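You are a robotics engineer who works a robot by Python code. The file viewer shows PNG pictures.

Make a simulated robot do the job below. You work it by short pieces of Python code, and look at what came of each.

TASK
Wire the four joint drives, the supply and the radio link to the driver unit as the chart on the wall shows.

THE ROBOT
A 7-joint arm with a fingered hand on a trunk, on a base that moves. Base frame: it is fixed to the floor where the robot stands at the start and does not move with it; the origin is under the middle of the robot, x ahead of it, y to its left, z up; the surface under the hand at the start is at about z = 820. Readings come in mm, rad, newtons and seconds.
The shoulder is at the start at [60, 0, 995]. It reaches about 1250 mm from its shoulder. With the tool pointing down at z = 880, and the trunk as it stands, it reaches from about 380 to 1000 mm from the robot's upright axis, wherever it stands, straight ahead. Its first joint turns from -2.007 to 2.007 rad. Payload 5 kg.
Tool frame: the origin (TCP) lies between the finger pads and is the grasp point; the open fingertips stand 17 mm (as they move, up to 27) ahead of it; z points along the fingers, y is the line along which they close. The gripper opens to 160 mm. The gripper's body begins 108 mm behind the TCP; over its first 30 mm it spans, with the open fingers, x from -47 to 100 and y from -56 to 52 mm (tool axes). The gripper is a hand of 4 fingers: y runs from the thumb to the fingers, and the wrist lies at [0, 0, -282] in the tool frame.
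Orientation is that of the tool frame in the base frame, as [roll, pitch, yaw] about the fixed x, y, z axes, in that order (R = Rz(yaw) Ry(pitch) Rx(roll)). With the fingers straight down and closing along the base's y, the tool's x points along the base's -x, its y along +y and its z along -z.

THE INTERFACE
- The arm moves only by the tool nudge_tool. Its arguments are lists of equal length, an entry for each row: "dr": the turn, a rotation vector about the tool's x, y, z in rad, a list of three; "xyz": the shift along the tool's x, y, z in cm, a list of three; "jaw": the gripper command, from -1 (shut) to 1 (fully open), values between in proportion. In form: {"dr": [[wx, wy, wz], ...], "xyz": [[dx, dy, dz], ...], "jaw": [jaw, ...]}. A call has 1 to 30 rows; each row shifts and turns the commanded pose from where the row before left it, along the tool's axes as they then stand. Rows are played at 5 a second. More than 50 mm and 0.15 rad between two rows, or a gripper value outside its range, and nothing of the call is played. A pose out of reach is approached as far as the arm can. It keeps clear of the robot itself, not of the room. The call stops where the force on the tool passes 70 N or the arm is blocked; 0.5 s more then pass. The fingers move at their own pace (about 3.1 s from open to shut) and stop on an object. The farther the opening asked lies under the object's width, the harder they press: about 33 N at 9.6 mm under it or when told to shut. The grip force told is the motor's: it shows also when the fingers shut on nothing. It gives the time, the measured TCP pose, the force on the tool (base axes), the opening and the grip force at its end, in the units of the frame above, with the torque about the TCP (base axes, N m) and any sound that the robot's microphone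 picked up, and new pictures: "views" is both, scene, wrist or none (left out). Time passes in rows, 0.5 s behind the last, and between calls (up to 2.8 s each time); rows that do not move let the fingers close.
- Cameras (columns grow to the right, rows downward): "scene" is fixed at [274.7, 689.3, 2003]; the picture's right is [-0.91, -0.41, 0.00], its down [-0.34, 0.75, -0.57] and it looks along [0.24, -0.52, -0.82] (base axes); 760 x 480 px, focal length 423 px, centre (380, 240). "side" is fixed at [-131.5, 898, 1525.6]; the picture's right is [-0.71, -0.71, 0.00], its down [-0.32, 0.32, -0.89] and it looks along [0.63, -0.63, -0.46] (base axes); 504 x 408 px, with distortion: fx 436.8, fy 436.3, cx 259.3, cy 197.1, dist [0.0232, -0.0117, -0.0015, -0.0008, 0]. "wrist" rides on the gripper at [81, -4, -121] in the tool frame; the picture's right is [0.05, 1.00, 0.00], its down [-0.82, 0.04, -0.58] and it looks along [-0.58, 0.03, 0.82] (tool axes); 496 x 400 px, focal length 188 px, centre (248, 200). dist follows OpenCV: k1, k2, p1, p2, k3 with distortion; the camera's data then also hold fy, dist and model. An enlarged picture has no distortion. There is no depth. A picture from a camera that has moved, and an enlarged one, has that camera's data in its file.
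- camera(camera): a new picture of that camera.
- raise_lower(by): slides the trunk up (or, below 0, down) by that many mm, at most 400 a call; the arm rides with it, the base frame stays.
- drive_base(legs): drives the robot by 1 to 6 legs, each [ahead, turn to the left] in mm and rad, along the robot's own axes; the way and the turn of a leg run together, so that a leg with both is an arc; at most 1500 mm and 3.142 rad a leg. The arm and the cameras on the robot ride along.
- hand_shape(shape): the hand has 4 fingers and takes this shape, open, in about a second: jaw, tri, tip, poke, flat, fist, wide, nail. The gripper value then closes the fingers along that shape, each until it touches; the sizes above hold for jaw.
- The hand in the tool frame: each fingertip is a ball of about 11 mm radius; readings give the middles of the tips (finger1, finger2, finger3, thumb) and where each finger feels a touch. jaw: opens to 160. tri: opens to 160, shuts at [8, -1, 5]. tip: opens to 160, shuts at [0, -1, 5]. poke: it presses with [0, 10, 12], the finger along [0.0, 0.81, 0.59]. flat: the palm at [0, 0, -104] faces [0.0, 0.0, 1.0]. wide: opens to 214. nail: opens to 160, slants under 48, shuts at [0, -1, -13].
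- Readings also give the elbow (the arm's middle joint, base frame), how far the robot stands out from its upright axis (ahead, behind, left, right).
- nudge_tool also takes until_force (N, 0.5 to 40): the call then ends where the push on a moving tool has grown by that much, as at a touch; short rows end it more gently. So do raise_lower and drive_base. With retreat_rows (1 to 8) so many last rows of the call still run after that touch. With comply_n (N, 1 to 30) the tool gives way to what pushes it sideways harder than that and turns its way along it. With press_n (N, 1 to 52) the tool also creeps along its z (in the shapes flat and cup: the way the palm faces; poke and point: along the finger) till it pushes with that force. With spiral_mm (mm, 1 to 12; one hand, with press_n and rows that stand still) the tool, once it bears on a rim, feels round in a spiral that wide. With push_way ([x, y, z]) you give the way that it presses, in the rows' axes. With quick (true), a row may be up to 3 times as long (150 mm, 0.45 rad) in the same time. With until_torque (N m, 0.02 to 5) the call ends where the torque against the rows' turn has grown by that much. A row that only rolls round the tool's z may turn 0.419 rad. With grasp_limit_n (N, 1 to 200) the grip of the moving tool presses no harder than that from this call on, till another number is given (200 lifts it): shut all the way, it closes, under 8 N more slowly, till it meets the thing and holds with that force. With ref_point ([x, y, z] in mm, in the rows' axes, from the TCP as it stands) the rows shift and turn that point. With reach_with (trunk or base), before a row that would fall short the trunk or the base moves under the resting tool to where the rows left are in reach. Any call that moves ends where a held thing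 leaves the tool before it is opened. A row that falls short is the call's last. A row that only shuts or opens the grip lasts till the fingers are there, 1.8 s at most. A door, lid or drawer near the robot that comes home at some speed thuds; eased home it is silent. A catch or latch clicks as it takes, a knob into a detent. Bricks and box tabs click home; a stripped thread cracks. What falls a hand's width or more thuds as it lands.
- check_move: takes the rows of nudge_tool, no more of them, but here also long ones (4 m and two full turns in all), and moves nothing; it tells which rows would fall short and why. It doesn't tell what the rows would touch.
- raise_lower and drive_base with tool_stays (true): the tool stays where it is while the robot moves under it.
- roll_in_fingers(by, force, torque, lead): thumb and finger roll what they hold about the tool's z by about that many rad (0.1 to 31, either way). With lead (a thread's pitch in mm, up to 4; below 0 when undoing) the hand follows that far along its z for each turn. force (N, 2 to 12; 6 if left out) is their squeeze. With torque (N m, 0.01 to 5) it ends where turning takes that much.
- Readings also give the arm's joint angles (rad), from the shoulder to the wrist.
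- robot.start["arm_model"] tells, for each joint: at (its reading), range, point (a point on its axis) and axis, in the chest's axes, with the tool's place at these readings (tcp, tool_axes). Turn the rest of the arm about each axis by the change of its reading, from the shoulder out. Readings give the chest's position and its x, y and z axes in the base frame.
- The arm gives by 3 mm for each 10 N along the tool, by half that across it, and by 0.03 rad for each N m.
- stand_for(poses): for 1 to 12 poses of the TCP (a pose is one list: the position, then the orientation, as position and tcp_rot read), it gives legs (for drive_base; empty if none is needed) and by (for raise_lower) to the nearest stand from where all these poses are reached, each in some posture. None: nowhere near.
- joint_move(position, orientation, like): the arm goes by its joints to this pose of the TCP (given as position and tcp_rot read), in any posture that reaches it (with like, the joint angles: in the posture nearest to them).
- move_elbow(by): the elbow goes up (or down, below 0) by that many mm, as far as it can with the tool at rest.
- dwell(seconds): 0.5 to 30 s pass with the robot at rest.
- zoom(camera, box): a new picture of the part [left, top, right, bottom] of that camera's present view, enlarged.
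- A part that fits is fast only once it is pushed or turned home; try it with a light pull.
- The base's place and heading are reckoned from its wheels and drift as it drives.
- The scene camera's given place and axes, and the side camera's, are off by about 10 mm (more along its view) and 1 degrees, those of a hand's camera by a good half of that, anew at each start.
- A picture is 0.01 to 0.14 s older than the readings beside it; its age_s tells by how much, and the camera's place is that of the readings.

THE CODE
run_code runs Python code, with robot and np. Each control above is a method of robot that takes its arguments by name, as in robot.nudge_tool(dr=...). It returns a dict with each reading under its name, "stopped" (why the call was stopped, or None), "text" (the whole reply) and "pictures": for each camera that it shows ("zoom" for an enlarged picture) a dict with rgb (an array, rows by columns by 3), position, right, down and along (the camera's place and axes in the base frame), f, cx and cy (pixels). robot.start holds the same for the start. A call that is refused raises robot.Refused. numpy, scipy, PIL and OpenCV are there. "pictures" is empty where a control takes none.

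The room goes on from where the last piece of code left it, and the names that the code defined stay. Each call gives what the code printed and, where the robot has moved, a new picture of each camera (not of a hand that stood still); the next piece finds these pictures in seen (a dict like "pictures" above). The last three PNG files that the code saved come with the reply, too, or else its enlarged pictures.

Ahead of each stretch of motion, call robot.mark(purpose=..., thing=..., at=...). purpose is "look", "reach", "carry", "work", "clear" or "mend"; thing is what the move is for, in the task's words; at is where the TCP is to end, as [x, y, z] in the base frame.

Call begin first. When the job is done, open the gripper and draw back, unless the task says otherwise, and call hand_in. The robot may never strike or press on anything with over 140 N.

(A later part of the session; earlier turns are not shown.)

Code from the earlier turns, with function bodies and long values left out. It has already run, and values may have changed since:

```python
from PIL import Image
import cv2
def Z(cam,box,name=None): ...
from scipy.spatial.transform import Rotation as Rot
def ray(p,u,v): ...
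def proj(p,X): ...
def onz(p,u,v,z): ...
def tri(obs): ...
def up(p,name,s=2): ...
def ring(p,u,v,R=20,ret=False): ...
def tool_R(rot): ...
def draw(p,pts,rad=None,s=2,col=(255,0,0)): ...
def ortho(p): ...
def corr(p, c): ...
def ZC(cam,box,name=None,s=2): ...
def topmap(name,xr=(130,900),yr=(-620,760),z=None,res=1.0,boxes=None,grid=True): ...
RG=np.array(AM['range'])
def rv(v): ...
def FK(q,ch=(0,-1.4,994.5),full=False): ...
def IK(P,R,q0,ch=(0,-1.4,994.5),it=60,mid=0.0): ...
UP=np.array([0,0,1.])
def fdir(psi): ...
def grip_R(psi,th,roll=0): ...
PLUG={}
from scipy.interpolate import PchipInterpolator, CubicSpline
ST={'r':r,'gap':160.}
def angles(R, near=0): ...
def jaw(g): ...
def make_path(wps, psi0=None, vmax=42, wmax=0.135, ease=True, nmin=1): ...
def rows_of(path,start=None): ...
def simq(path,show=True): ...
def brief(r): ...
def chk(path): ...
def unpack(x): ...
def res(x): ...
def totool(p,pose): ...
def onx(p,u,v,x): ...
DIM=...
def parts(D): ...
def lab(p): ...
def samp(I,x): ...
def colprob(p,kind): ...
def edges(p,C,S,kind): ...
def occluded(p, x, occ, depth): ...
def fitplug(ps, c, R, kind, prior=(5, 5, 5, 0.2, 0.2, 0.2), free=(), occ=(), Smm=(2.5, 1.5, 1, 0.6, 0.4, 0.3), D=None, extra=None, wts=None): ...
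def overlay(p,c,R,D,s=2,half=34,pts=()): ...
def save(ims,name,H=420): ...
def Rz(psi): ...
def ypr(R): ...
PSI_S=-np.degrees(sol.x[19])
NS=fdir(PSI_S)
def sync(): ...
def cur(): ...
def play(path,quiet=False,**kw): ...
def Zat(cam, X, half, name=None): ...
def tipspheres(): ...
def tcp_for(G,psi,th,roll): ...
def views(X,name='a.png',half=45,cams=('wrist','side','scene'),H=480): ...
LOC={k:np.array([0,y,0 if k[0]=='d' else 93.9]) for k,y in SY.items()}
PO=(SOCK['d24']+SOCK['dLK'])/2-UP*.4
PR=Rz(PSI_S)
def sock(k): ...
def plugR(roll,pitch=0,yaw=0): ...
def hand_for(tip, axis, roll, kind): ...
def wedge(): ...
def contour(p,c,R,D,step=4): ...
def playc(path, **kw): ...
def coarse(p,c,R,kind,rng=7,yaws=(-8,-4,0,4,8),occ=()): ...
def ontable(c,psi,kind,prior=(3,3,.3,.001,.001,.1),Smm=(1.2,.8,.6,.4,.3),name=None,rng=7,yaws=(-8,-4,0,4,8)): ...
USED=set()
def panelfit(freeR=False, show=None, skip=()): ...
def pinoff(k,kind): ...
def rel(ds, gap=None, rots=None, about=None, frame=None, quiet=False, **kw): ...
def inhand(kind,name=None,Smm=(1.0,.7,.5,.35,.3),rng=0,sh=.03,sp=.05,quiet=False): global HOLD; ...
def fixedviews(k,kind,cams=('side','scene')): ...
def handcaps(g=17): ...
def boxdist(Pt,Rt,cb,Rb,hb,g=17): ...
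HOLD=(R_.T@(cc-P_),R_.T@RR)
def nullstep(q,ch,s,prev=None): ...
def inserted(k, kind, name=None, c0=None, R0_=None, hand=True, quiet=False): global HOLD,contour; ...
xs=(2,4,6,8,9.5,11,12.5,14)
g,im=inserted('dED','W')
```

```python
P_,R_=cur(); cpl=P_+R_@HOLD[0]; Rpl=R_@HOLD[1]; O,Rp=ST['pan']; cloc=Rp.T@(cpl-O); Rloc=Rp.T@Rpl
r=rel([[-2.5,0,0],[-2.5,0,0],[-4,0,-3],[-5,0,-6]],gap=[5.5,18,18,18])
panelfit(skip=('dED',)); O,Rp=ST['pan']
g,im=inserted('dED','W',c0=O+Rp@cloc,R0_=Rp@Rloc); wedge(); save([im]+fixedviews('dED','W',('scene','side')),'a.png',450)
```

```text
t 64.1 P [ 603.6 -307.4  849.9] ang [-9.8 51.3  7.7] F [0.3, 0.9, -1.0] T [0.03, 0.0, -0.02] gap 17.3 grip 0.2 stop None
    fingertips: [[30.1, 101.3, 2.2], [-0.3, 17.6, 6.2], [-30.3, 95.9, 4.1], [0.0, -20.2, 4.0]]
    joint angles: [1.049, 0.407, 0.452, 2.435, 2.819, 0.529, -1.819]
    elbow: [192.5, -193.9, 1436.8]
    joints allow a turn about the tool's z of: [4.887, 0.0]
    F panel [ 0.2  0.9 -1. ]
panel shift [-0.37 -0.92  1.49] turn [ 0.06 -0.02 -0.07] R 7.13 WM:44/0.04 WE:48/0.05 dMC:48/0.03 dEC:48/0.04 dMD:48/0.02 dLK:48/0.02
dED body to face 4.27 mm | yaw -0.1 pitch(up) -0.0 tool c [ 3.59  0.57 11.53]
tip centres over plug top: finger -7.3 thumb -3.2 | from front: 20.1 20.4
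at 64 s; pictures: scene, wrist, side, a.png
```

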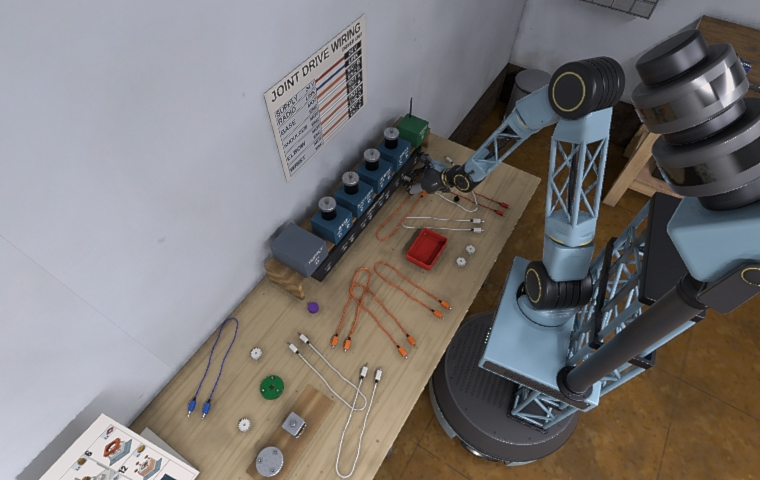

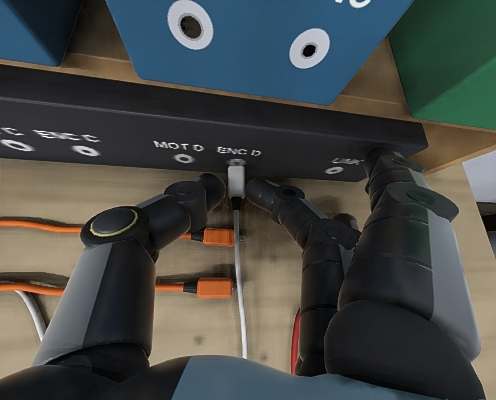

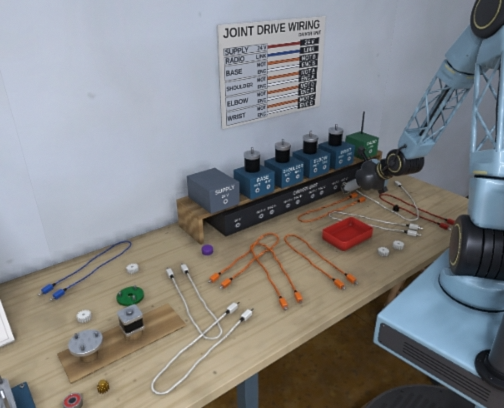

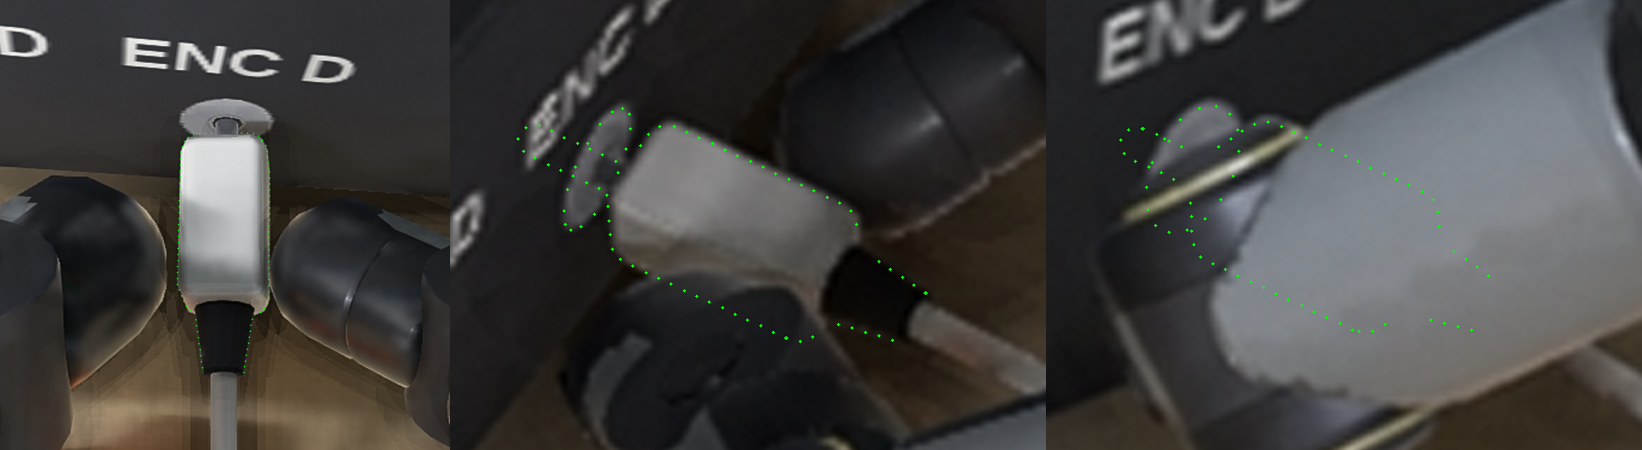

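```python
r=rel([[0,-.4,0],[0,-.4,0]],gap=4,quiet=True); brief(r)
xs=(2,4,6,8,10,12,14,16,18)
P_,R_=cur(); print(robot.check_move(**rows_of([(P_+NS*x,R_,4) for x in xs]))['text'])
r=rel([[x,0,0] for x in xs],until_force=32)
panelfit(skip=('dED',)); g,im=inserted('dED','W'); wedge(); save([im]+fixedviews('dED','W',('scene',)),'a.png',450)
```

```text
t 65.4 P [ 605.4 -310.3  848.2] ang [-9.7 51.3  7.8] F [1.1, 0.3, -0.4] T [0.01, 0.0, 0.01] gap 10.9 grip 23.4 stop None
    fingertips: [[30.2, 109.1, -2.5], [0.7, 13.7, 5.5], [-29.9, 109.2, -3.5], [0.4, -16.4, 3.3]]
    touch: [-, [0.0, 7.6, 5.2], -, [0.4, -6.0, 2.2]]
    joint angles: [1.049, 0.408, 0.45, 2.433, 2.817, 0.529, -1.819]
    elbow: [195.4, -193.9, 1438.6]
    joints allow a turn about the tool's z of: [4.887, 0.0]
every row is in reach
fingertips at the last pose, as now bent (base frame): [[621.0, -418.0, 889.0], [624.0, -326.0, 849.0], [583.0, -417.0, 843.0], [627.0, -297.0, 846.0]]
t 67.5 P [ 610.9 -308.9  848.7] ang [-11.9  51.5   7.6] F [-28.5, 8.4, 0.6] T [-0.01, -0.47, -1.48] gap 11.8 grip 25.5 stop None
    fingertips: [[29.7, 100.9, 2.0], [0.6, 14.9, 4.9], [-29.6, 97.8, 3.8], [-0.3, -14.6, 2.1]]
    touch: [[35.5, 105.2, 8.8], [0.4, 7.3, 5.4], -, [0.6, -6.5, 2.8]]
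    joint angles: [1.016, 0.412, 0.443, 2.426, 2.902, 0.531, -1.854]
    elbow: [199.1, -190.5, 1437.1]
    joints allow a turn about the tool's z of: [4.887, 0.0]
    heard: snap
    F panel [-29.4   4.4   0.6]
panel shift [-1.21 -0.12  0.96] turn [-0.   -0.05  0.05] R 7.13 WM:48/0.04 WE:48/0.05 dMC:34/0.03 dEC:48/0.04 dMD:48/0.02 dLK:48/0.02
dED body to face -0.95 mm | yaw -0.0 pitch(up) -0.3 tool c [ 3.28  0.65 10.02]
tip centres over plug top: finger -6.3 thumb -3.3 | from front: 19.6 20.4
at 67 s; pictures: scene, wrist, side, a.png
```

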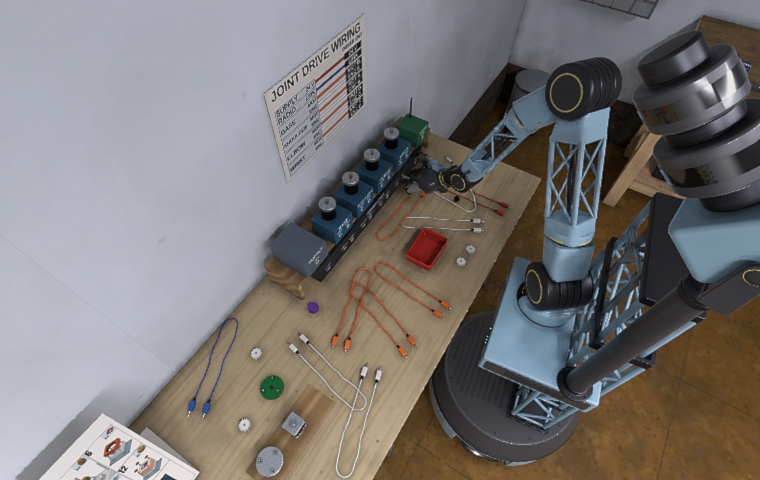

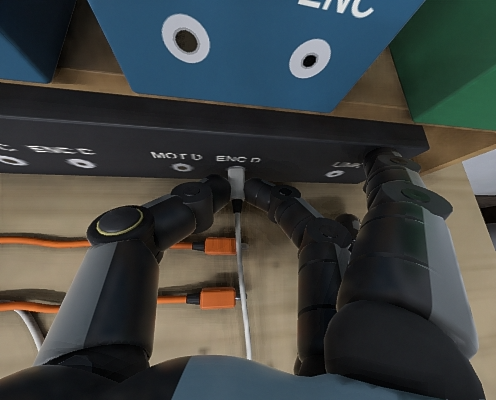

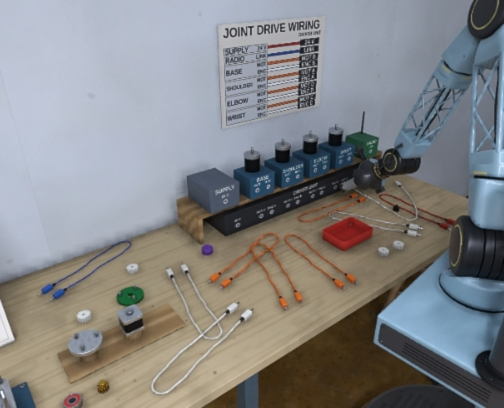

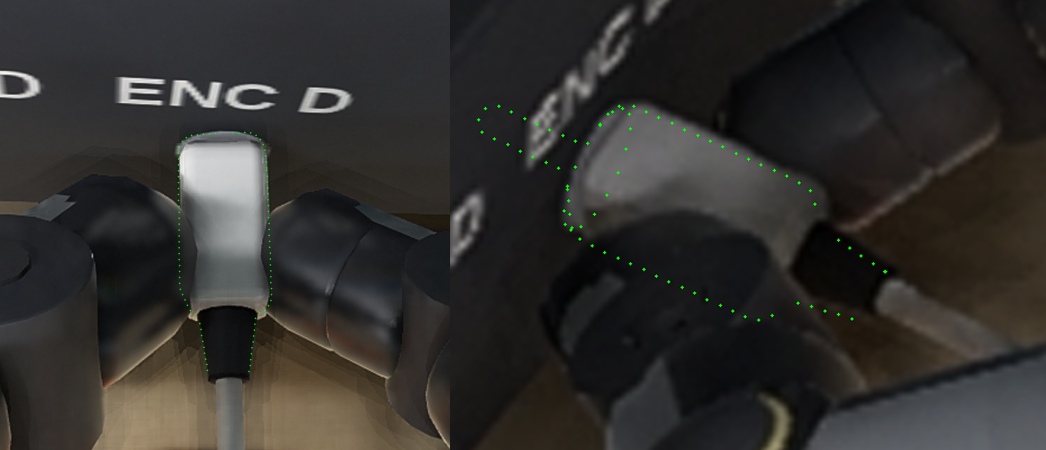

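```python
r=rel([[-x,0,0] for x in (5,10,13.5,15.5,17,17,17)])
panelfit(skip=('dED',)); g,im=inserted('dED','W'); save([im],'a.png',400)
```

```text
t 69.1 P [ 608.1 -311.3  850.3] ang [-10.6  51.6   7.7] F [4.0, 1.0, 0.3] T [-0.05, -0.25, -0.54] gap 9.7 grip 20.9 stop None
    mean force: [4.19, 1.21, -0.2]
    fingertips: [[30.5, 98.9, 2.0], [0.0, 13.5, 6.2], [-29.6, 97.8, 3.8], [-0.2, -16.3, 2.7]]
    touch: [[36.1, 104.0, 9.0], [0.1, 5.7, 4.7], -, [0.5, -7.0, 3.5]]
    joint angles: [1.045, 0.412, 0.454, 2.429, 2.847, 0.532, -1.833]
    elbow: [195.6, -194.1, 1437.6]
    joints allow a turn about the tool's z of: [4.887, 0.0]
    F panel [ 4.   1.8 -0.2]
panel shift [-0.58 -1.49  1.71] turn [ 0.02  0.02 -0.02] R 7.13 WM:48/0.04 WE:48/0.06 dMC:34/0.04 dEC:48/0.04 dMD:48/0.03 dLK:48/0.02
dED body to face -1.06 mm | yaw 2.6 pitch(up) -0.4 tool c [ 4.8  -0.87 12.2 ]
at 69 s; pictures: scene, wrist, side, a.png
```

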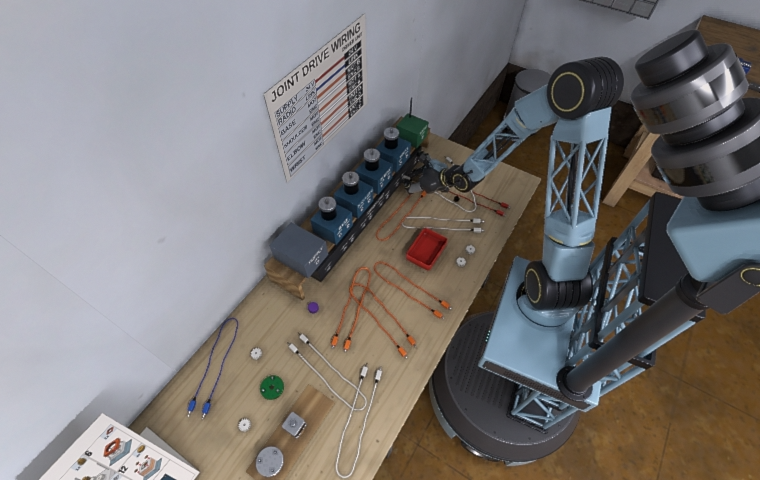

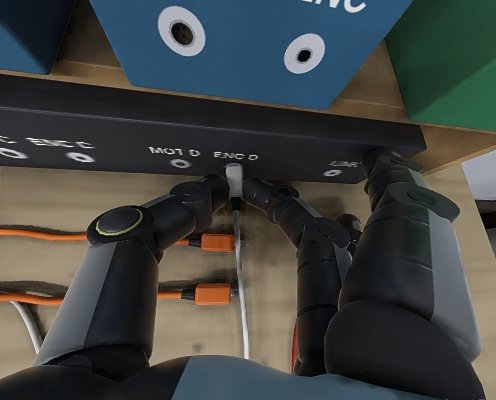

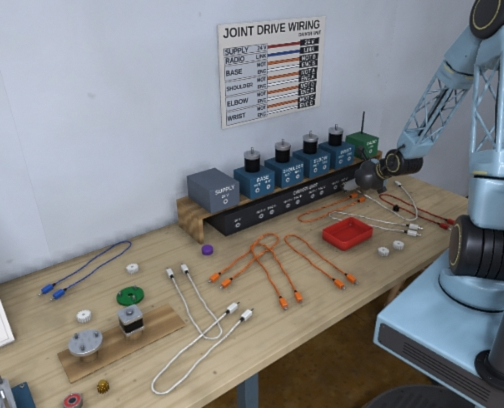

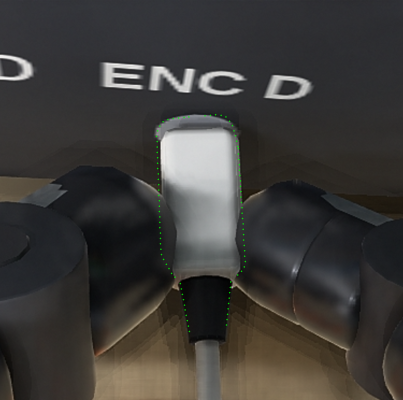

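```python
USED.add('dED')
def bestq(Pt,R,ch):
    w=Pt-R[:,2]*282; az=-np.arctan2(w[1],w[0]-60); best=None
    for q5 in (-2,0,2):
        q,e=IK(Pt,R,[az,.9,0,2.1,q5,-.9,1.3],ch,mid=.05)
        if q[5]>0: continue
        sc=e*100+np.abs((q-RG.mean(1))/(RG[:,1]-RG[:,0])*2).max()+.3*abs(q[2])
        if best is None or sc<best[0]: best=(sc,q,e)
    return (best[1],best[2]) if best else (q,9)
for dz in (300,400):
  ch=np.array([0,-1,995+dz]); print('trunk',dz)
  L=[(k,PLUG[k][0]+UP*12,PLUG[k][1],50,2) for k in ('W1a','Ra','W2a','O1b','O2a','O3a','O4a','W3a','W4a','Bb')]+[(k,sock(k)-NS*55+UP*12,PSI_S-4,58,20) for k in ('SUP','d24','dMB','SM','SE','dMC','dMD','RAD')]
  for k,c,psi,th,ro in L:
    q,e=bestq(c,grip_R(psi,th,ro),ch); print(k,q.round(2),round(e,3),FK(q,ch,True)[2][3].round(0))
```

```text
trunk 300
W1a [ 1.24  1.11 -0.    2.02 -1.43 -0.87  1.55] 0.0 [ 213. -441. 1480.]
Ra [ 0.99  1.15  0.27  1.9   2.35 -1.12  1.65] 0.0 [ 328. -391. 1460.]
W2a [ 0.61  1.13  0.26  2.04  2.21 -1.04  1.73] 0.0 [ 452. -260. 1468.]
O1b [ 0.25  1.11  0.12  2.    1.57 -0.98  1.49] 0.0 [ 514. -111. 1477.]
O2a [-0.41  1.15 -0.33  2.12 -2.39 -0.97  1.15] 0.0 [ 498.  175. 1462.]
O3a [-0.43  1.12 -0.19  2.04 -2.13 -1.01  1.4 ] 0.0 [ 488.  188. 1474.]
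O4a [-0.2   1.12  0.03  1.93 -1.57 -0.84  1.65] 0.0 [ 518.   95. 1474.]
W3a [-0.81  1.14  0.06  1.82  1.35 -0.87  1.28] 0.0 [ 385.  341. 1464.]
W4a [-0.81  1.25  0.29  1.5   2.37 -1.35  1.44] 0.0 [ 387.  360. 1412.]
Bb [-0.53  1.56 -0.06  0.64 -2.   -1.02  2.7 ] 0.0 [ 493.  248. 1256.]
SUP [-0.76  0.95 -0.09  2.21  1.09 -0.99  1.23] 0.0 [ 374.  294. 1551.]
d24 [-0.66  1.15 -0.04  2.16  0.96 -1.11  1.36] 0.0 [ 436.  287. 1458.]
dMB [-0.2   1.2  -0.03  2.36  0.51 -1.39  1.43] 0.0 [ 532.   94. 1436.]
SM [-0.23  0.97 -0.05  2.48  0.53 -1.29  1.39] 0.0 [ 485.   96. 1542.]
SE [-0.1   0.98 -0.05  2.5   0.41 -1.34  1.36] 0.0 [ 495.   42. 1539.]
dMC [ 0.14  1.21 -0.03  2.38  0.22 -1.48  1.3 ] 0.0 [ 538.  -69. 1430.]
dMD [ 0.48  1.19 -0.02  2.34 -0.07 -1.45  1.15] 0.0 [ 486. -223. 1438.]
RAD [ 0.86  0.94 -0.01  2.28 -0.44 -1.13  1.14] 0.0 [ 339. -328. 1553.]
trunk 400
W1a [ 1.22  1.31 -0.02  1.87 -1.37 -0.9   1.48] 0.0 [ 231. -464. 1482.]
Ra [ 1.02  1.36  0.29  1.75  2.25 -1.11  1.72] 0.0 [ 330. -418. 1460.]
W2a [ 0.63  1.35  0.28  1.9   2.1  -1.04  1.81] 0.0 [ 467. -285. 1465.]
O1b [ 0.29  1.32  0.15  1.86  1.49 -1.02  1.56] 0.0 [ 536. -134. 1477.]
O2a [-0.4   1.36 -0.3   1.97 -2.3  -0.94  1.09] 0.0 [ 522.  182. 1461.]
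O3a [-0.44  1.33 -0.19  1.89 -2.05 -1.    1.33] 0.0 [ 510.  204. 1474.]
O4a [-0.19  1.32  0.04  1.79 -1.53 -0.83  1.57] 0.0 [ 544.   96. 1478.]
W3a [-0.77  1.34  0.1   1.68  1.27 -0.92  1.33] 0.0 [ 413.  347. 1469.]
W4a [-0.79  1.45  0.33  1.35  2.28 -1.34  1.48] 0.0 [ 403.  364. 1416.]
Bb [-0.52  1.95 -0.43  0.03 -1.73 -1.12  2.92] 0.049 [ 457.  208. 1172.]
SUP [-0.72  1.16 -0.05  2.09  1.05 -1.07  1.31] 0.0 [ 418.  312. 1553.]
d24 [-0.63  1.36 -0.01  2.    0.94 -1.16  1.38] 0.0 [ 463.  290. 1455.]
dMB [-0.19  1.42 -0.02  2.18  0.51 -1.43  1.43] 0.0 [ 551.   90. 1429.]
SM [-0.21  1.21 -0.03  2.34  0.52 -1.39  1.43] 0.0 [ 532.  100. 1529.]
SE [-0.09  1.22 -0.03  2.36  0.41 -1.44  1.4 ] 0.0 [ 542.   42. 1525.]
dMC [ 0.15  1.43 -0.02  2.21  0.22 -1.52  1.31] 0.0 [ 555.  -75. 1423.]
dMD [ 0.48  1.41 -0.02  2.17 -0.06 -1.49  1.15] 0.0 [ 503. -231. 1432.]
RAD [ 0.85  1.17 -0.02  2.16 -0.42 -1.23  1.1 ] 0.0 [ 372. -360. 1551.]
at 69 s; pictures: none, as the robot has not moved
```

```python
robot.mark(purpose='clear',thing='white lead in ENC D',at=[540,-300,920])
P_,R_=cur()
ds=[[2,0,0],[2,0,0],[-2,0,3],[-10,0,12],[-24,0,28],[-42,0,48],[-58,0,64],[-66,0,72]]
rots=[[0,0,0],[0,0,0],[0,0,.5],[0,1,2],[0,3,4],[0,6,5],[0,8,5],[0,9,5]]
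path=[(P_+PR@np.array(d),rv(PR@np.radians(w))@R_,g) for d,w,g in zip(ds,rots,[4]+[20]*7)]
chk(path); r=play(path)
r=robot.raise_lower(by=300); ST['r']=r; sync(); brief(r); print(r['chest position'])
topmap('a.png',xr=(130,760),yr=(-620,200),res=.8,boxes=[[250,190,535,370],[330,110,560,255]]);
```

```text
8 rows; every row is in reach
fingertips at the last pose, as now bent (base frame): [[559.0, -399.0, 954.0], [544.0, -317.0, 920.0], [515.0, -401.0, 913.0], [544.0, -286.0, 918.0]]
t 72.0 P [ 541.4 -302.3  922.9] ang [-3.4 42.2  7.6] F [-0.4, -0.3, -0.4] T [0.01, 0.02, 0.02] gap 21.6 grip 0.0 stop None
    fingertips: [[30.9, 123.7, -12.8], [-0.3, 20.0, 6.7], [-30.3, 121.9, -12.1], [0.2, -22.9, 4.5]]
    joint angles: [1.396, 0.147, 0.7, 2.428, 1.799, 0.262, -0.876]
    elbow: [108.5, -100.7, 1486.3]
    joints allow a turn about the tool's z of: [4.887, -2.094]
    off aim [-0.06 -1.5  -0.34] [-0.07  0.34  1.06]
t 76.1 P [ 541.  -302.5 1223.3] ang [-3.2 42.1  7.7] F [-0.9, -0.2, 0.7] T [-0.04, -0.03, -0.02] gap 21.6 grip 0.1 stop None
    fingertips: [[30.1, 122.0, -13.0], [-0.3, 20.0, 6.7], [-30.1, 121.9, -13.3], [0.2, -22.9, 4.5]]
    joint angles: [1.381, 0.138, 0.684, 2.426, 1.768, 0.267, -0.84]
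    elbow: [108.7, -92.8, 1783.7]
[0.3, -0.4, 1292.0]
at 76 s; pictures: scene, wrist, side, a.png
```

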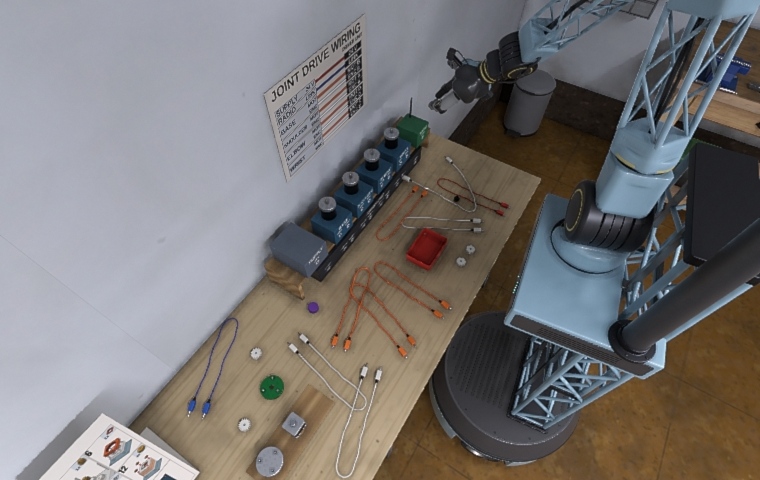

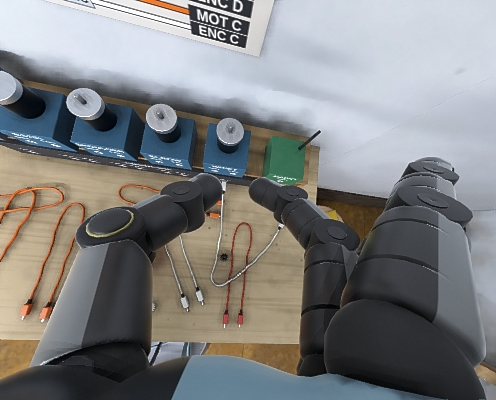

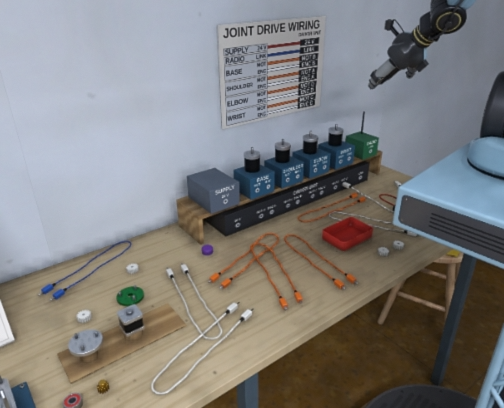

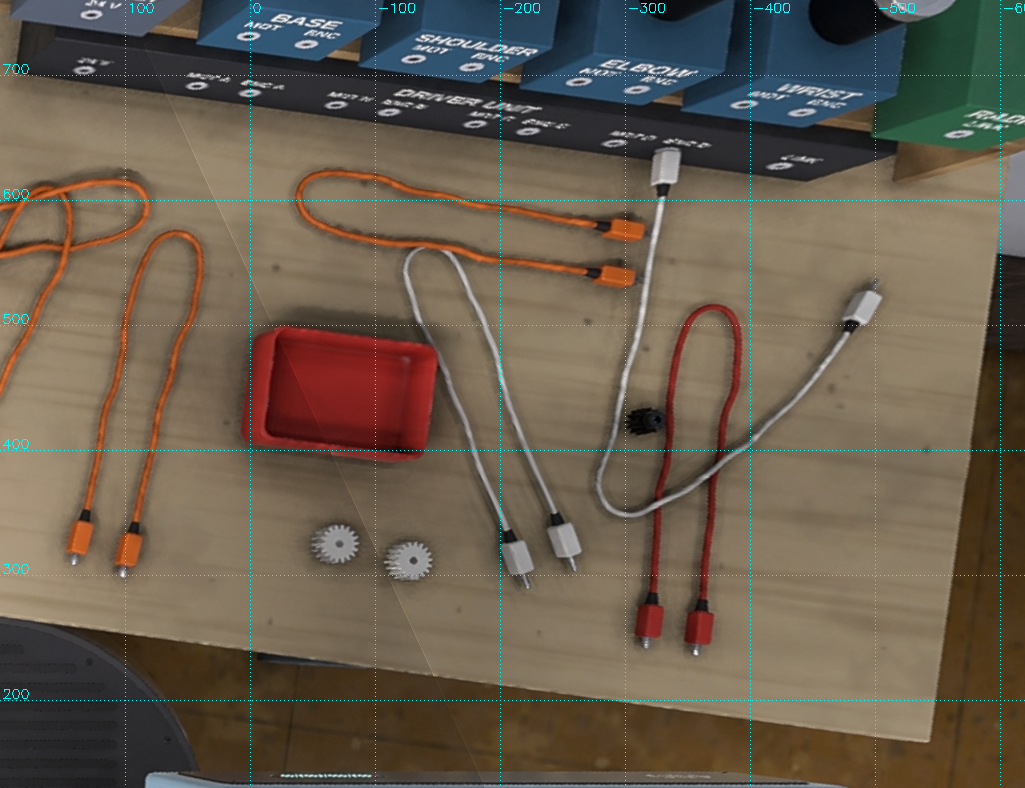

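```python
a=ZC('side',[325,165,425,246]); b=ZC('scene',[390,145,517,225]); w=ZC('wrist',[170,170,300,310])
save([a['rgb'],w['rgb']],'a.png',700); up(b,'b.png',1)
try:
    import mujoco; print('mujoco',mujoco.__version__)
except Exception as ex: print(ex)
try:
    import numba; print('numba')
except Exception as ex: print(ex)
import shutil,os; print(shutil.which('gcc'),shutil.which('cc'),os.cpu_count())
```

```text
mujoco 3.10.0
No module named 'numba'
None None 2
at 76 s; pictures: a.png, b.png
```

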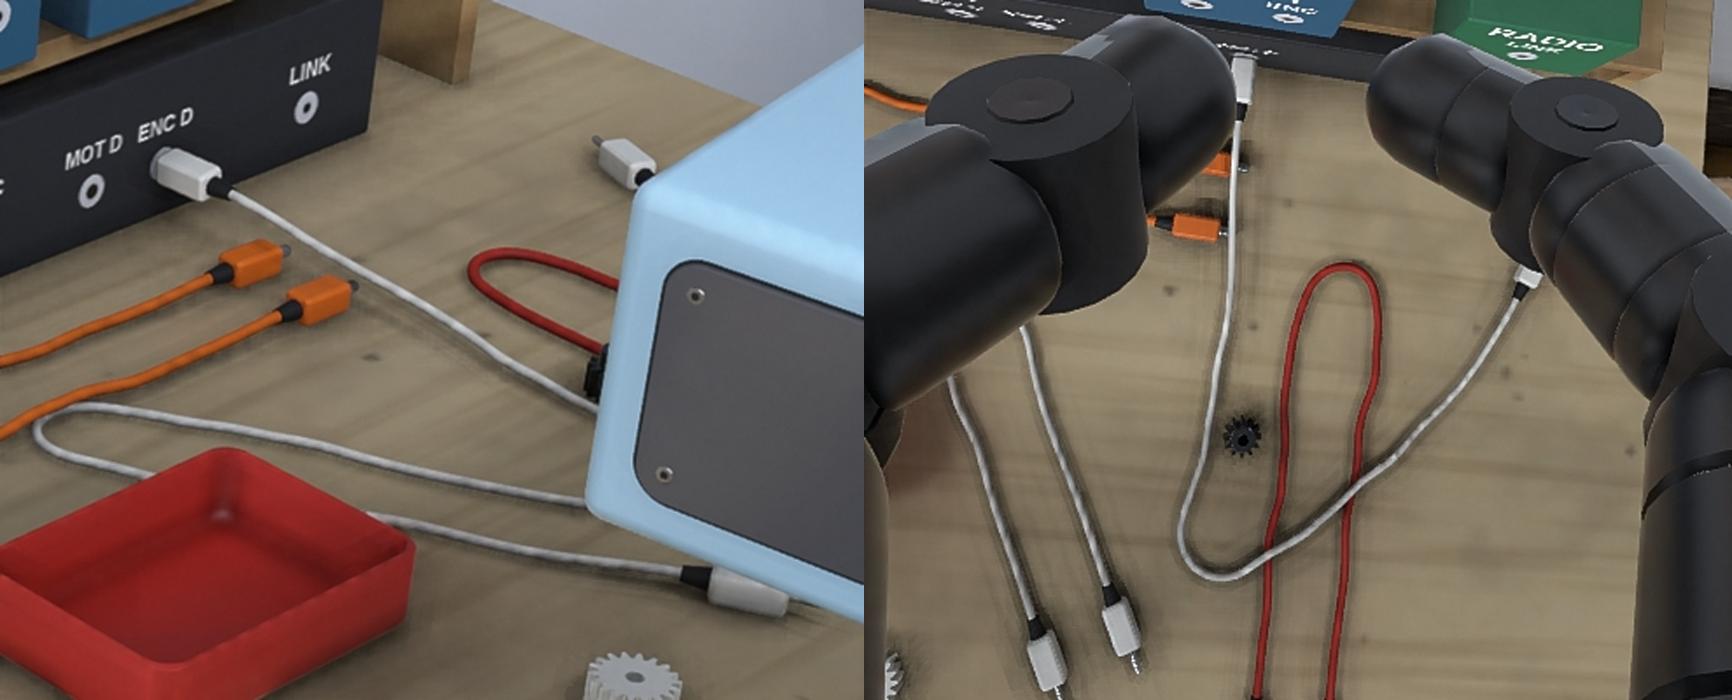

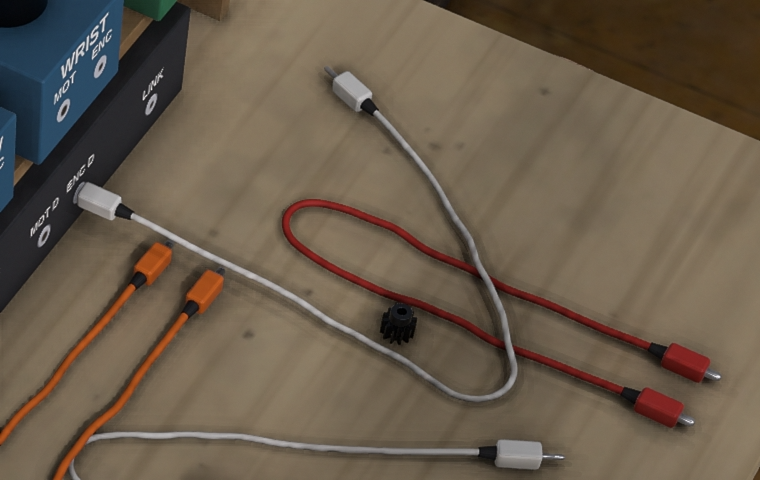

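```python
# points on the white lead in the scene picture b, heights from the side and wrist pictures
pts=[(135,217),(170,236),(210,258),(250,279),(290,298),(330,321),(370,345),(410,368),(445,391),(478,400),(508,388),(513,365),(503,320),(485,282),(465,240),(437,190),(410,150),(380,114)]
def white(p): 
    return cv2.GaussianBlur(colprob(p,'W'),(0,0),1.0)
Wa,Ww=white(a),white(w); W1now=[]
for u,v in pts:
    zs=np.arange(815,860,.25); X=np.array([onz(b,u,v,z) for z in zs]); out=[]
    for p_,Wm in ((a,Wa),(w,Ww)):
        s=samp(Wm,proj(p_,X)[None])[0]; out.append((round(float((zs*s**2).sum()/((s**2).sum()+1e-9)),1),round(float(s.max()),2)))
    print((u,v),out,onz(b,u,v,out[1][0] if out[1][1]>.3 else 823).round(0)); W1now.append(onz(b,u,v,out[1][0] if out[1][1]>.3 else 823))
```

```text
(135, 217) [(843.9, 0.96), (842.8, 0.92)] [ 595. -311.  843.]
(170, 236) [(840.0, 0.96), (836.8, 0.92)] [ 571. -310.  837.]
(210, 258) [(838.7, 0.96), (832.1, 0.94)] [ 544. -308.  832.]
(250, 279) [(836.9, 0.96), (826.0, 0.89)] [ 517. -308.  826.]
(290, 298) [(831.2, 0.96), (823.6, 0.89)] [ 490. -306.  824.]
(330, 321) [(824.9, 0.96), (822.1, 0.91)] [ 462. -300.  822.]
(370, 345) [(826.6, 0.96), (818.2, 0.92)] [ 434. -296.  818.]
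(410, 368) [(844.7, 0.57), (817.1, 0.91)] [ 407. -290.  817.]
(445, 391) [(834.8, 0.85), (817.7, 0.91)] [ 382. -281.  818.]
(478, 400) [(838.3, 0.51), (819.9, 0.91)] [ 362. -281.  820.]
(508, 388) [(839.8, 0.51), (822.4, 0.92)] [ 349. -295.  822.]
(513, 365) [(838.9, 0.49), (826.4, 0.92)] [ 351. -310.  826.]
(503, 320) [(839.9, 0.62), (833.5, 0.87)] [ 366. -335.  834.]
(485, 282) [(839.0, 0.66), (819.0, 0.79)] [ 387. -372.  819.]
(465, 240) [(835.0, 0.66), (818.2, 0.63)] [ 408. -400.  818.]
(437, 190) [(822.6, 0.61), (818.9, 0.86)] [ 437. -432.  819.]
(410, 150) [(826.3, 0.11), (820.9, 0.91)] [ 463. -456.  821.]
(380, 114) [(844.2, 0.87), (826.6, 0.89)] [ 490. -472.  827.]
at 76 s; pictures: none, as the robot has not moved
```

```python
import mujoco as mj
def resample(pts,n):
    pts=np.array(pts,float); s=np.r_[0,np.cumsum(np.linalg.norm(np.diff(pts,axis=0),axis=1))]; sp=CubicSpline(s,pts); X=sp(np.linspace(0,s[-1],600))
    s=np.r_[0,np.cumsum(np.linalg.norm(np.diff(X,axis=0),axis=1))]; return np.stack([np.interp(np.linspace(0,s[-1],n),s,X[:,i]) for i in range(X.shape[1])],1)
def Ushape(ka,kb,n=21,L=500):
    (ca,pa),(cb,pb)=PLUG[ka],PLUG[kb]; A=ca-fdir(pa)*22.8; B=cb-fdir(pb)*22.8; f=(fdir(pa)+fdir(pb)); f/=np.linalg.norm(f); M=(A+B)/2; s=(A-B); s/=np.linalg.norm(s); dn=-UP*4.2
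    X=resample([A,A-f*25,A-f*70+dn,A-f*140+dn+s*2,A-f*195+dn+s*4,M-f*226+s*18+dn,M-f*235+dn,M-f*226-s*18+dn,B-f*195+dn-s*4,B-f*140+dn-s*2,B-f*70+dn,B-f*25,B],n); return X
OBJ={'gearK':(425,-311,12,20),'gear1':(325,-63,18,12),'gear2':(312,-123,18,12),'cap':(680,277,17,14),'gear3':(757,468,18,12),'gear4':(678,638,18,12),'disc':(668,528,33,16),'motor':(555,590,30,62),'disc2':(568,682,33,30)}
TRAY=(438,-62,46,72,32)
def q4(R): x=Rot.from_matrix(R).as_quat(); return np.r_[x[3],x[:3]]
def v3(x): return ' '.join('%.6f'%a for a in x)
class Lead:
    def __init__(s,ka,kb,k=1.4e-3,c=2e-3,mp=.006,lam=.015,mu=.5,arm=2e-6,straight=False,n=21):
        X=Ushape(ka,kb,n)/1000; s.n=n; l=np.linalg.norm(X[1]-X[0]); s.keys=(ka,kb)
        def plug(nm,c,psi,o): return f'<site name="{nm}" pos="{v3(c/1000-o)}" quat="{v3(q4(Rz(psi)))}"/><geom type="box" size=".013 .0065 .0065" pos="{v3(c/1000-o)}" quat="{v3(q4(Rz(psi)))}" mass="{mp}"/><geom type="capsule" size=".002" fromto="{v3((c+fdir(psi)*25)/1000-o)} {v3((c-fdir(psi)*21)/1000-o)}" mass=".0002"/>'
        body=f'<body name="A" pos="{v3(X[0])}"><freejoint/>'+plug('a',*PLUG[ka],X[0])
        for i in range(n-1):
            body+=f'<body name="s{i}" pos="{v3(X[i]-X[max(i-1,0)])}"><joint type="ball" stiffness="{k}" damping="{c}" armature="{arm}"/><geom type="capsule" size=".0022" fromto="0 0 0 {v3(X[i+1]-X[i])}" mass="{lam*l}"/>'
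        body+=f'<body name="B" pos="{v3(X[-1]-X[-2])}"><joint type="ball" stiffness="{k}" damping="{c}" armature="{arm}"/>'+plug('b',*PLUG[kb],X[-1])+'</body>'*(n+1)
        env=f'<geom name="table" type="box" size=".3 .9 .02" pos="{v3(np.array([560,300,800.2])/1000+[.03,0,0])}" quat="{v3(q4(PR))}"/>'
        env+=f'<geom name="panel" type="box" size=".06 .36 .08" pos="{v3((PO+NS*76+UP*55)/1000)}" quat="{v3(q4(PR))}"/>'
        env+=f'<geom name="tray" type="box" size="{TRAY[2]/1e3} {TRAY[3]/1e3} {TRAY[4]/2e3}" pos="{TRAY[0]/1e3} {TRAY[1]/1e3} {.8202+TRAY[4]/2e3}" quat="{v3(q4(PR))}"/>'
        for nm,(x,y,r_,h) in OBJ.items(): env+=f'<geom name="{nm}" type="cylinder" size="{r_/1e3} {h/2e3}" pos="{x/1e3} {y/1e3} {.8202+h/2e3}"/>'
        env=env.replace('<geom ','<geom contype="1" conaffinity="0" ')
        xml=f'''<mujoco><option timestep="0.002" integrator="implicitfast"/><default><geom friction="{mu}" contype="0" conaffinity="1" solref="0.006 1"/></default><worldbody>{env}{body}
        <body name="ma" mocap="true"><site name="ma"/></body><body name="mb" mocap="true"><site name="mb"/></body></worldbody>
        <equality><weld site1="ma" site2="a" active="false" solref="0.005 1" torquescale="1"/><weld site1="mb" site2="b" active="false" solref="0.005 1" torquescale="1"/></equality></mujoco>'''
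        s.m=mj.MjModel.from_xml_string(xml); s.d=mj.MjData(s.m); mj.mj_forward(s.m,s.d); s.hits={}; s.log=[]
    def pose(s,i): return s.d.site('ab'[i]).xpos*1000,s.d.site('ab'[i]).xmat.reshape(3,3).copy()
    def line(s): return np.array([s.d.body(f's{i}').xpos for i in range(s.n-1)]+[s.d.body('B').xpos])*1000
    def run(s,i,poses,dt=.2):
        # poses: (centre,R) of plug i, one per dt
        s.d.eq_active[i]=1; c0,R0=s.pose(i); N=int(round(dt/.002))
        for c1,R1 in poses:
            w=Rot.from_matrix(R0.T@R1).as_rotvec(); qs=Rot.from_matrix(R0)*Rot.from_rotvec(np.outer(np.arange(1,N+1)/N,w)); qs=qs.as_quat()[:,[3,0,1,2]]
            for j in range(N):
                s.d.mocap_pos[i]=(c0+(c1-c0)*(j+1)/N)/1000; s.d.mocap_quat[i]=qs[j]; mj.mj_step(s.m,s.d)
                if j%10==0:
                    for ci in range(s.d.ncon):
                        con=s.d.contact[ci]; nm=s.m.geom(con.geom1).name or s.m.geom(con.geom2).name
                        if nm not in('table','panel',''):
                            f=np.zeros(6); mj.mj_contactForce(s.m,s.d,ci,f); F=con.frame.reshape(3,3).T@f[:3]; s.hits[nm]=s.hits.get(nm,0)+np.linalg.norm(F[:2])*.02
            c0,R0=c1,R1; s.log.append(s.line())
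def ppath(wps,T):
    # plug waypoints (x,y,z,yaw), evenly in time over T rows
    W=np.array(wps,float); t=np.linspace(0,1,len(W)); X=PchipInterpolator(t,W)(np.arange(1,T+1)/T); return [(x[:3],Rz(x[3])) for x in X]
hist=ppath([(434,-411,826.7,12),(437,-409,843,14)],7)+ppath([(437,-409,843,14),(449,-406,848,14)],7)+ppath([(449,-406,848,14),(467,-398,864,13)],8)+ppath([(467,-398,864,13),(546,-336,887,0),(596,-306,847,-7.5)],13)+ppath([(596,-306,847,-7.5),(619,-311,845,-7.8)],15)+ppath([(619,-311,845,-7.8)]*2,30)
obsW=resample(np.array(W1now)[:,:2],21)
import time
for c_ in (1e-4,1e-3,5e-3,2e-2):
  for mp in (.002,.006):
    t0=time.time(); L=Lead('W1b','W1a',c=c_,mp=mp); L.run(0,hist); X=L.line(); pb,Rb=L.pose(1)
    print(c_,mp,'err',np.linalg.norm(X[:,:2]-obsW,axis=1).mean().round(0),'apex',X[10].round(0),'free',pb.round(0),ypr(Rb).round(0),'z',X[[2,4,6],2].round(0),round(time.time()-t0,1))
```

```text
0.0001 0.002 err 39.0 apex [ 355. -322.  822.] free [ 463. -459.  827.] [28. -0.  0.] z [832. 823. 822.] 12.0
0.0001 0.006 err 42.0 apex [ 355. -316.  822.] free [ 445. -452.  827.] [31. -0.  0.] z [832. 823. 822.] 13.3
0.001 0.002 err 39.0 apex [ 355. -318.  822.] free [ 460. -456.  827.] [27. -0.  0.] z [832. 823. 822.] 12.5
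0.001 0.006 err 41.0 apex [ 356. -312.  822.] free [ 445. -451.  827.] [24. -0.  0.] z [832. 823. 822.] 13.3
0.005 0.002 err 25.0 apex [ 357. -312.  822.] free [ 502. -469.  827.] [-1. -0.  0.] z [832. 823. 822.] 12.0
0.005 0.006 err 37.0 apex [ 357. -307.  822.] free [ 458. -451.  827.] [17. -0.  0.] z [833. 823. 822.] 12.9
0.02 0.002 err 32.0 apex [ 357. -320.  822.] free [ 574. -418.  827.] [-2. -0.  0.] z [833. 823. 822.] 10.2
0.02 0.006 err 20.0 apex [ 360. -302.  822.] free [ 513. -456.  827.] [-6. -0.  0.] z [833. 824. 822.] 10.0
at 76 s; pictures: none, as the robot has not moved
```

```python
for k_,c_,mp,mu in ((5e-3,2e-3,.003,.5),(5e-3,1e-2,.004,.5),(5e-3,1e-2,.004,.9),(5e-3,1e-3,.001,.5),(1.2e-2,5e-3,.004,.5),(5e-3,3e-2,.008,.7)):
    L=Lead('W1b','W1a',k=k_,c=c_,mp=mp,mu=mu); L.run(0,hist[:-15]); X=L.line(); pb,Rb=L.pose(1)
    print(k_,c_,mp,mu,'err',np.linalg.norm(X[:,:2]-obsW,axis=1).mean().round(0),'apex',X[10].round(0),'free',pb.round(0),ypr(Rb).round(0),'z',X[[2,4,6],2].round(0),L.hits)
print(obsW[10], obsW[-1])
```

```text
0.005 0.002 0.003 0.5 err 23.0 apex [ 357. -315.  822.] free [ 524. -499.  827.] [-26.   0.  -0.] z [836. 826. 823.] {'gearK': np.float64(0.21417336153465466)}
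0.005 0.01 0.004 0.5 err 24.0 apex [ 357. -316.  822.] free [ 548. -464.  827.] [-12.  -0.   0.] z [836. 826. 823.] {'gearK': np.float64(0.24027355568479977)}
0.005 0.01 0.004 0.9 err 25.0 apex [ 359. -302.  822.] free [ 493. -466.  827.] [-2. -0.  0.] z [836. 827. 824.] {'gearK': np.float64(0.4092399351089479)}
0.005 0.001 0.001 0.5 err 27.0 apex [ 357. -323.  822.] free [ 527. -517.  827.] [-38.   0.  -0.] z [835. 825. 823.] {'gearK': np.float64(0.1385828188646216)}
0.012 0.005 0.004 0.5 err 33.0 apex [ 362. -260.  822.] free [ 546. -444.  827.] [-39.  -0.  -0.] z [837. 828. 824.] {'gearK': np.float64(0.007022195645646559)}
0.005 0.03 0.008 0.7 err 33.0 apex [ 367. -237.  822.] free [ 480. -457.  827.] [-36.  -0.   0.] z [836. 826. 823.] {'gearK': np.float64(0.01722770417010961)}
[ 355.2014 -285.3709] [ 489.9155 -472.2529]
at 76 s; pictures: none, as the robot has not moved
```

```python
PAR=dict(k=7e-3,c=3e-3,mp=.004,mu=.5)
BG=topmap(None,xr=(150,800),yr=(-620,560),res=1.25)
def plotsims(sims,name='a.png',bg=None,xr=(150,800),yr=(-620,560),res=1.25,crop=None,cols=2,every=3):
    ims=[]
    for L,title in sims:
        im=(BG if bg is None else bg).copy(); px=lambda X: np.stack([(yr[1]-X[...,1])/res,(xr[1]-X[...,0])/res],-1).astype(np.int32)
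        for X in L.log[::every]:
            for a_,b_ in zip(X[:-1],X[1:]):
                if a_[2]<842: cv2.line(im,tuple(px(a_)),tuple(px(b_)),(90,90,255),1,cv2.LINE_AA)
        cv2.polylines(im,[px(L.line())],False,(255,255,0),2,cv2.LINE_AA)
        for i in (0,1):
            c_,R_=L.pose(i); cv2.arrowedLine(im,tuple(px(c_-R_[:,0]*20)),tuple(px(c_+R_[:,0]*25)),(255,0,255),2,cv2.LINE_AA,0,.3)
        if crop: im=im[:,int((yr[1]-crop[0])/res):int((yr[1]-crop[1])/res)].copy()
        cv2.putText(im,title,(5,im.shape[0]-8),0,.55,(255,255,255),2); ims.append(im)
    while len(ims)%cols: ims.append(ims[0]*0)
    Image.fromarray(np.vstack([np.hstack(ims[i:i+cols]) for i in range(0,len(ims),cols)])).save(name)
def tpath(wps,v=30,w=7):
    W=np.array(wps,float); d=np.maximum(np.linalg.norm(np.diff(W[:,:3],axis=0),axis=1)/v,np.abs(np.diff(W[:,3]))/w)+.01; t=np.r_[0,np.cumsum(d)]; T=int(np.ceil(t[-1]))
    X=PchipInterpolator(t,W)(np.arange(1,T+1)/T*t[-1]); return [(x[:3],Rz(x[3])) for x in X]
def simlead(ka,kb,wps,k,turn=0,L=None,i=0,**kw):
    L=L or Lead(ka,kb,**PAR); c_,R_=L.pose(i); psi=ypr(R_)[0]; S=sock(k); L.log=[]; L.hits={}
    psi+=360*np.round((wps[0][3]-psi)/360)
    e=PSI_S+turn
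    L.run(i,tpath([(*c_,psi)]+wps+[(*(S-NS*37),e)],**kw)+tpath([(*(S-NS*37),e),(*(S-NS*13),e)],v=4))
    pb,Rb=L.pose(1-i); print(k,'free',pb.round(0),ypr(Rb).round(0),{a:round(float(b),3) for a,b in L.hits.items()}); return L
sims=[]
for t,w in {'low':[(535,-285,870,-95),(545,-265,900,-45),(575,-265,875,-10)],
            'high':[(535,-260,950,-100),(500,-230,1150,-70),(480,-250,1150,-10),(550,-260,950,-8)],
            'right':[(535,-290,950,-100),(470,-380,1200,-70),(440,-420,1150,-10),(540,-280,930,-8)],
            'left':[(535,-260,950,-100),(480,-130,1100,-70),(470,-170,1050,-10),(560,-250,910,-8)]}.items():
    sims.append((simlead('O1b','O1a',w,'dMD'),t))
plotsims(sims,crop=(200,-620))
```

```text
dMD free [ 578. -296.  827.] [-96.   0.  -0.] {}
dMD free [ 584. -324.  827.] [-46.   0.   0.] {}
dMD free [ 575. -367.  827.] [ -7.  -0. -90.] {'gearK': 0.072}
dMD free [ 578. -299.  827.] [-69.  -0.  -0.] {'tray': 0.067}
at 76 s; pictures: a.png
```

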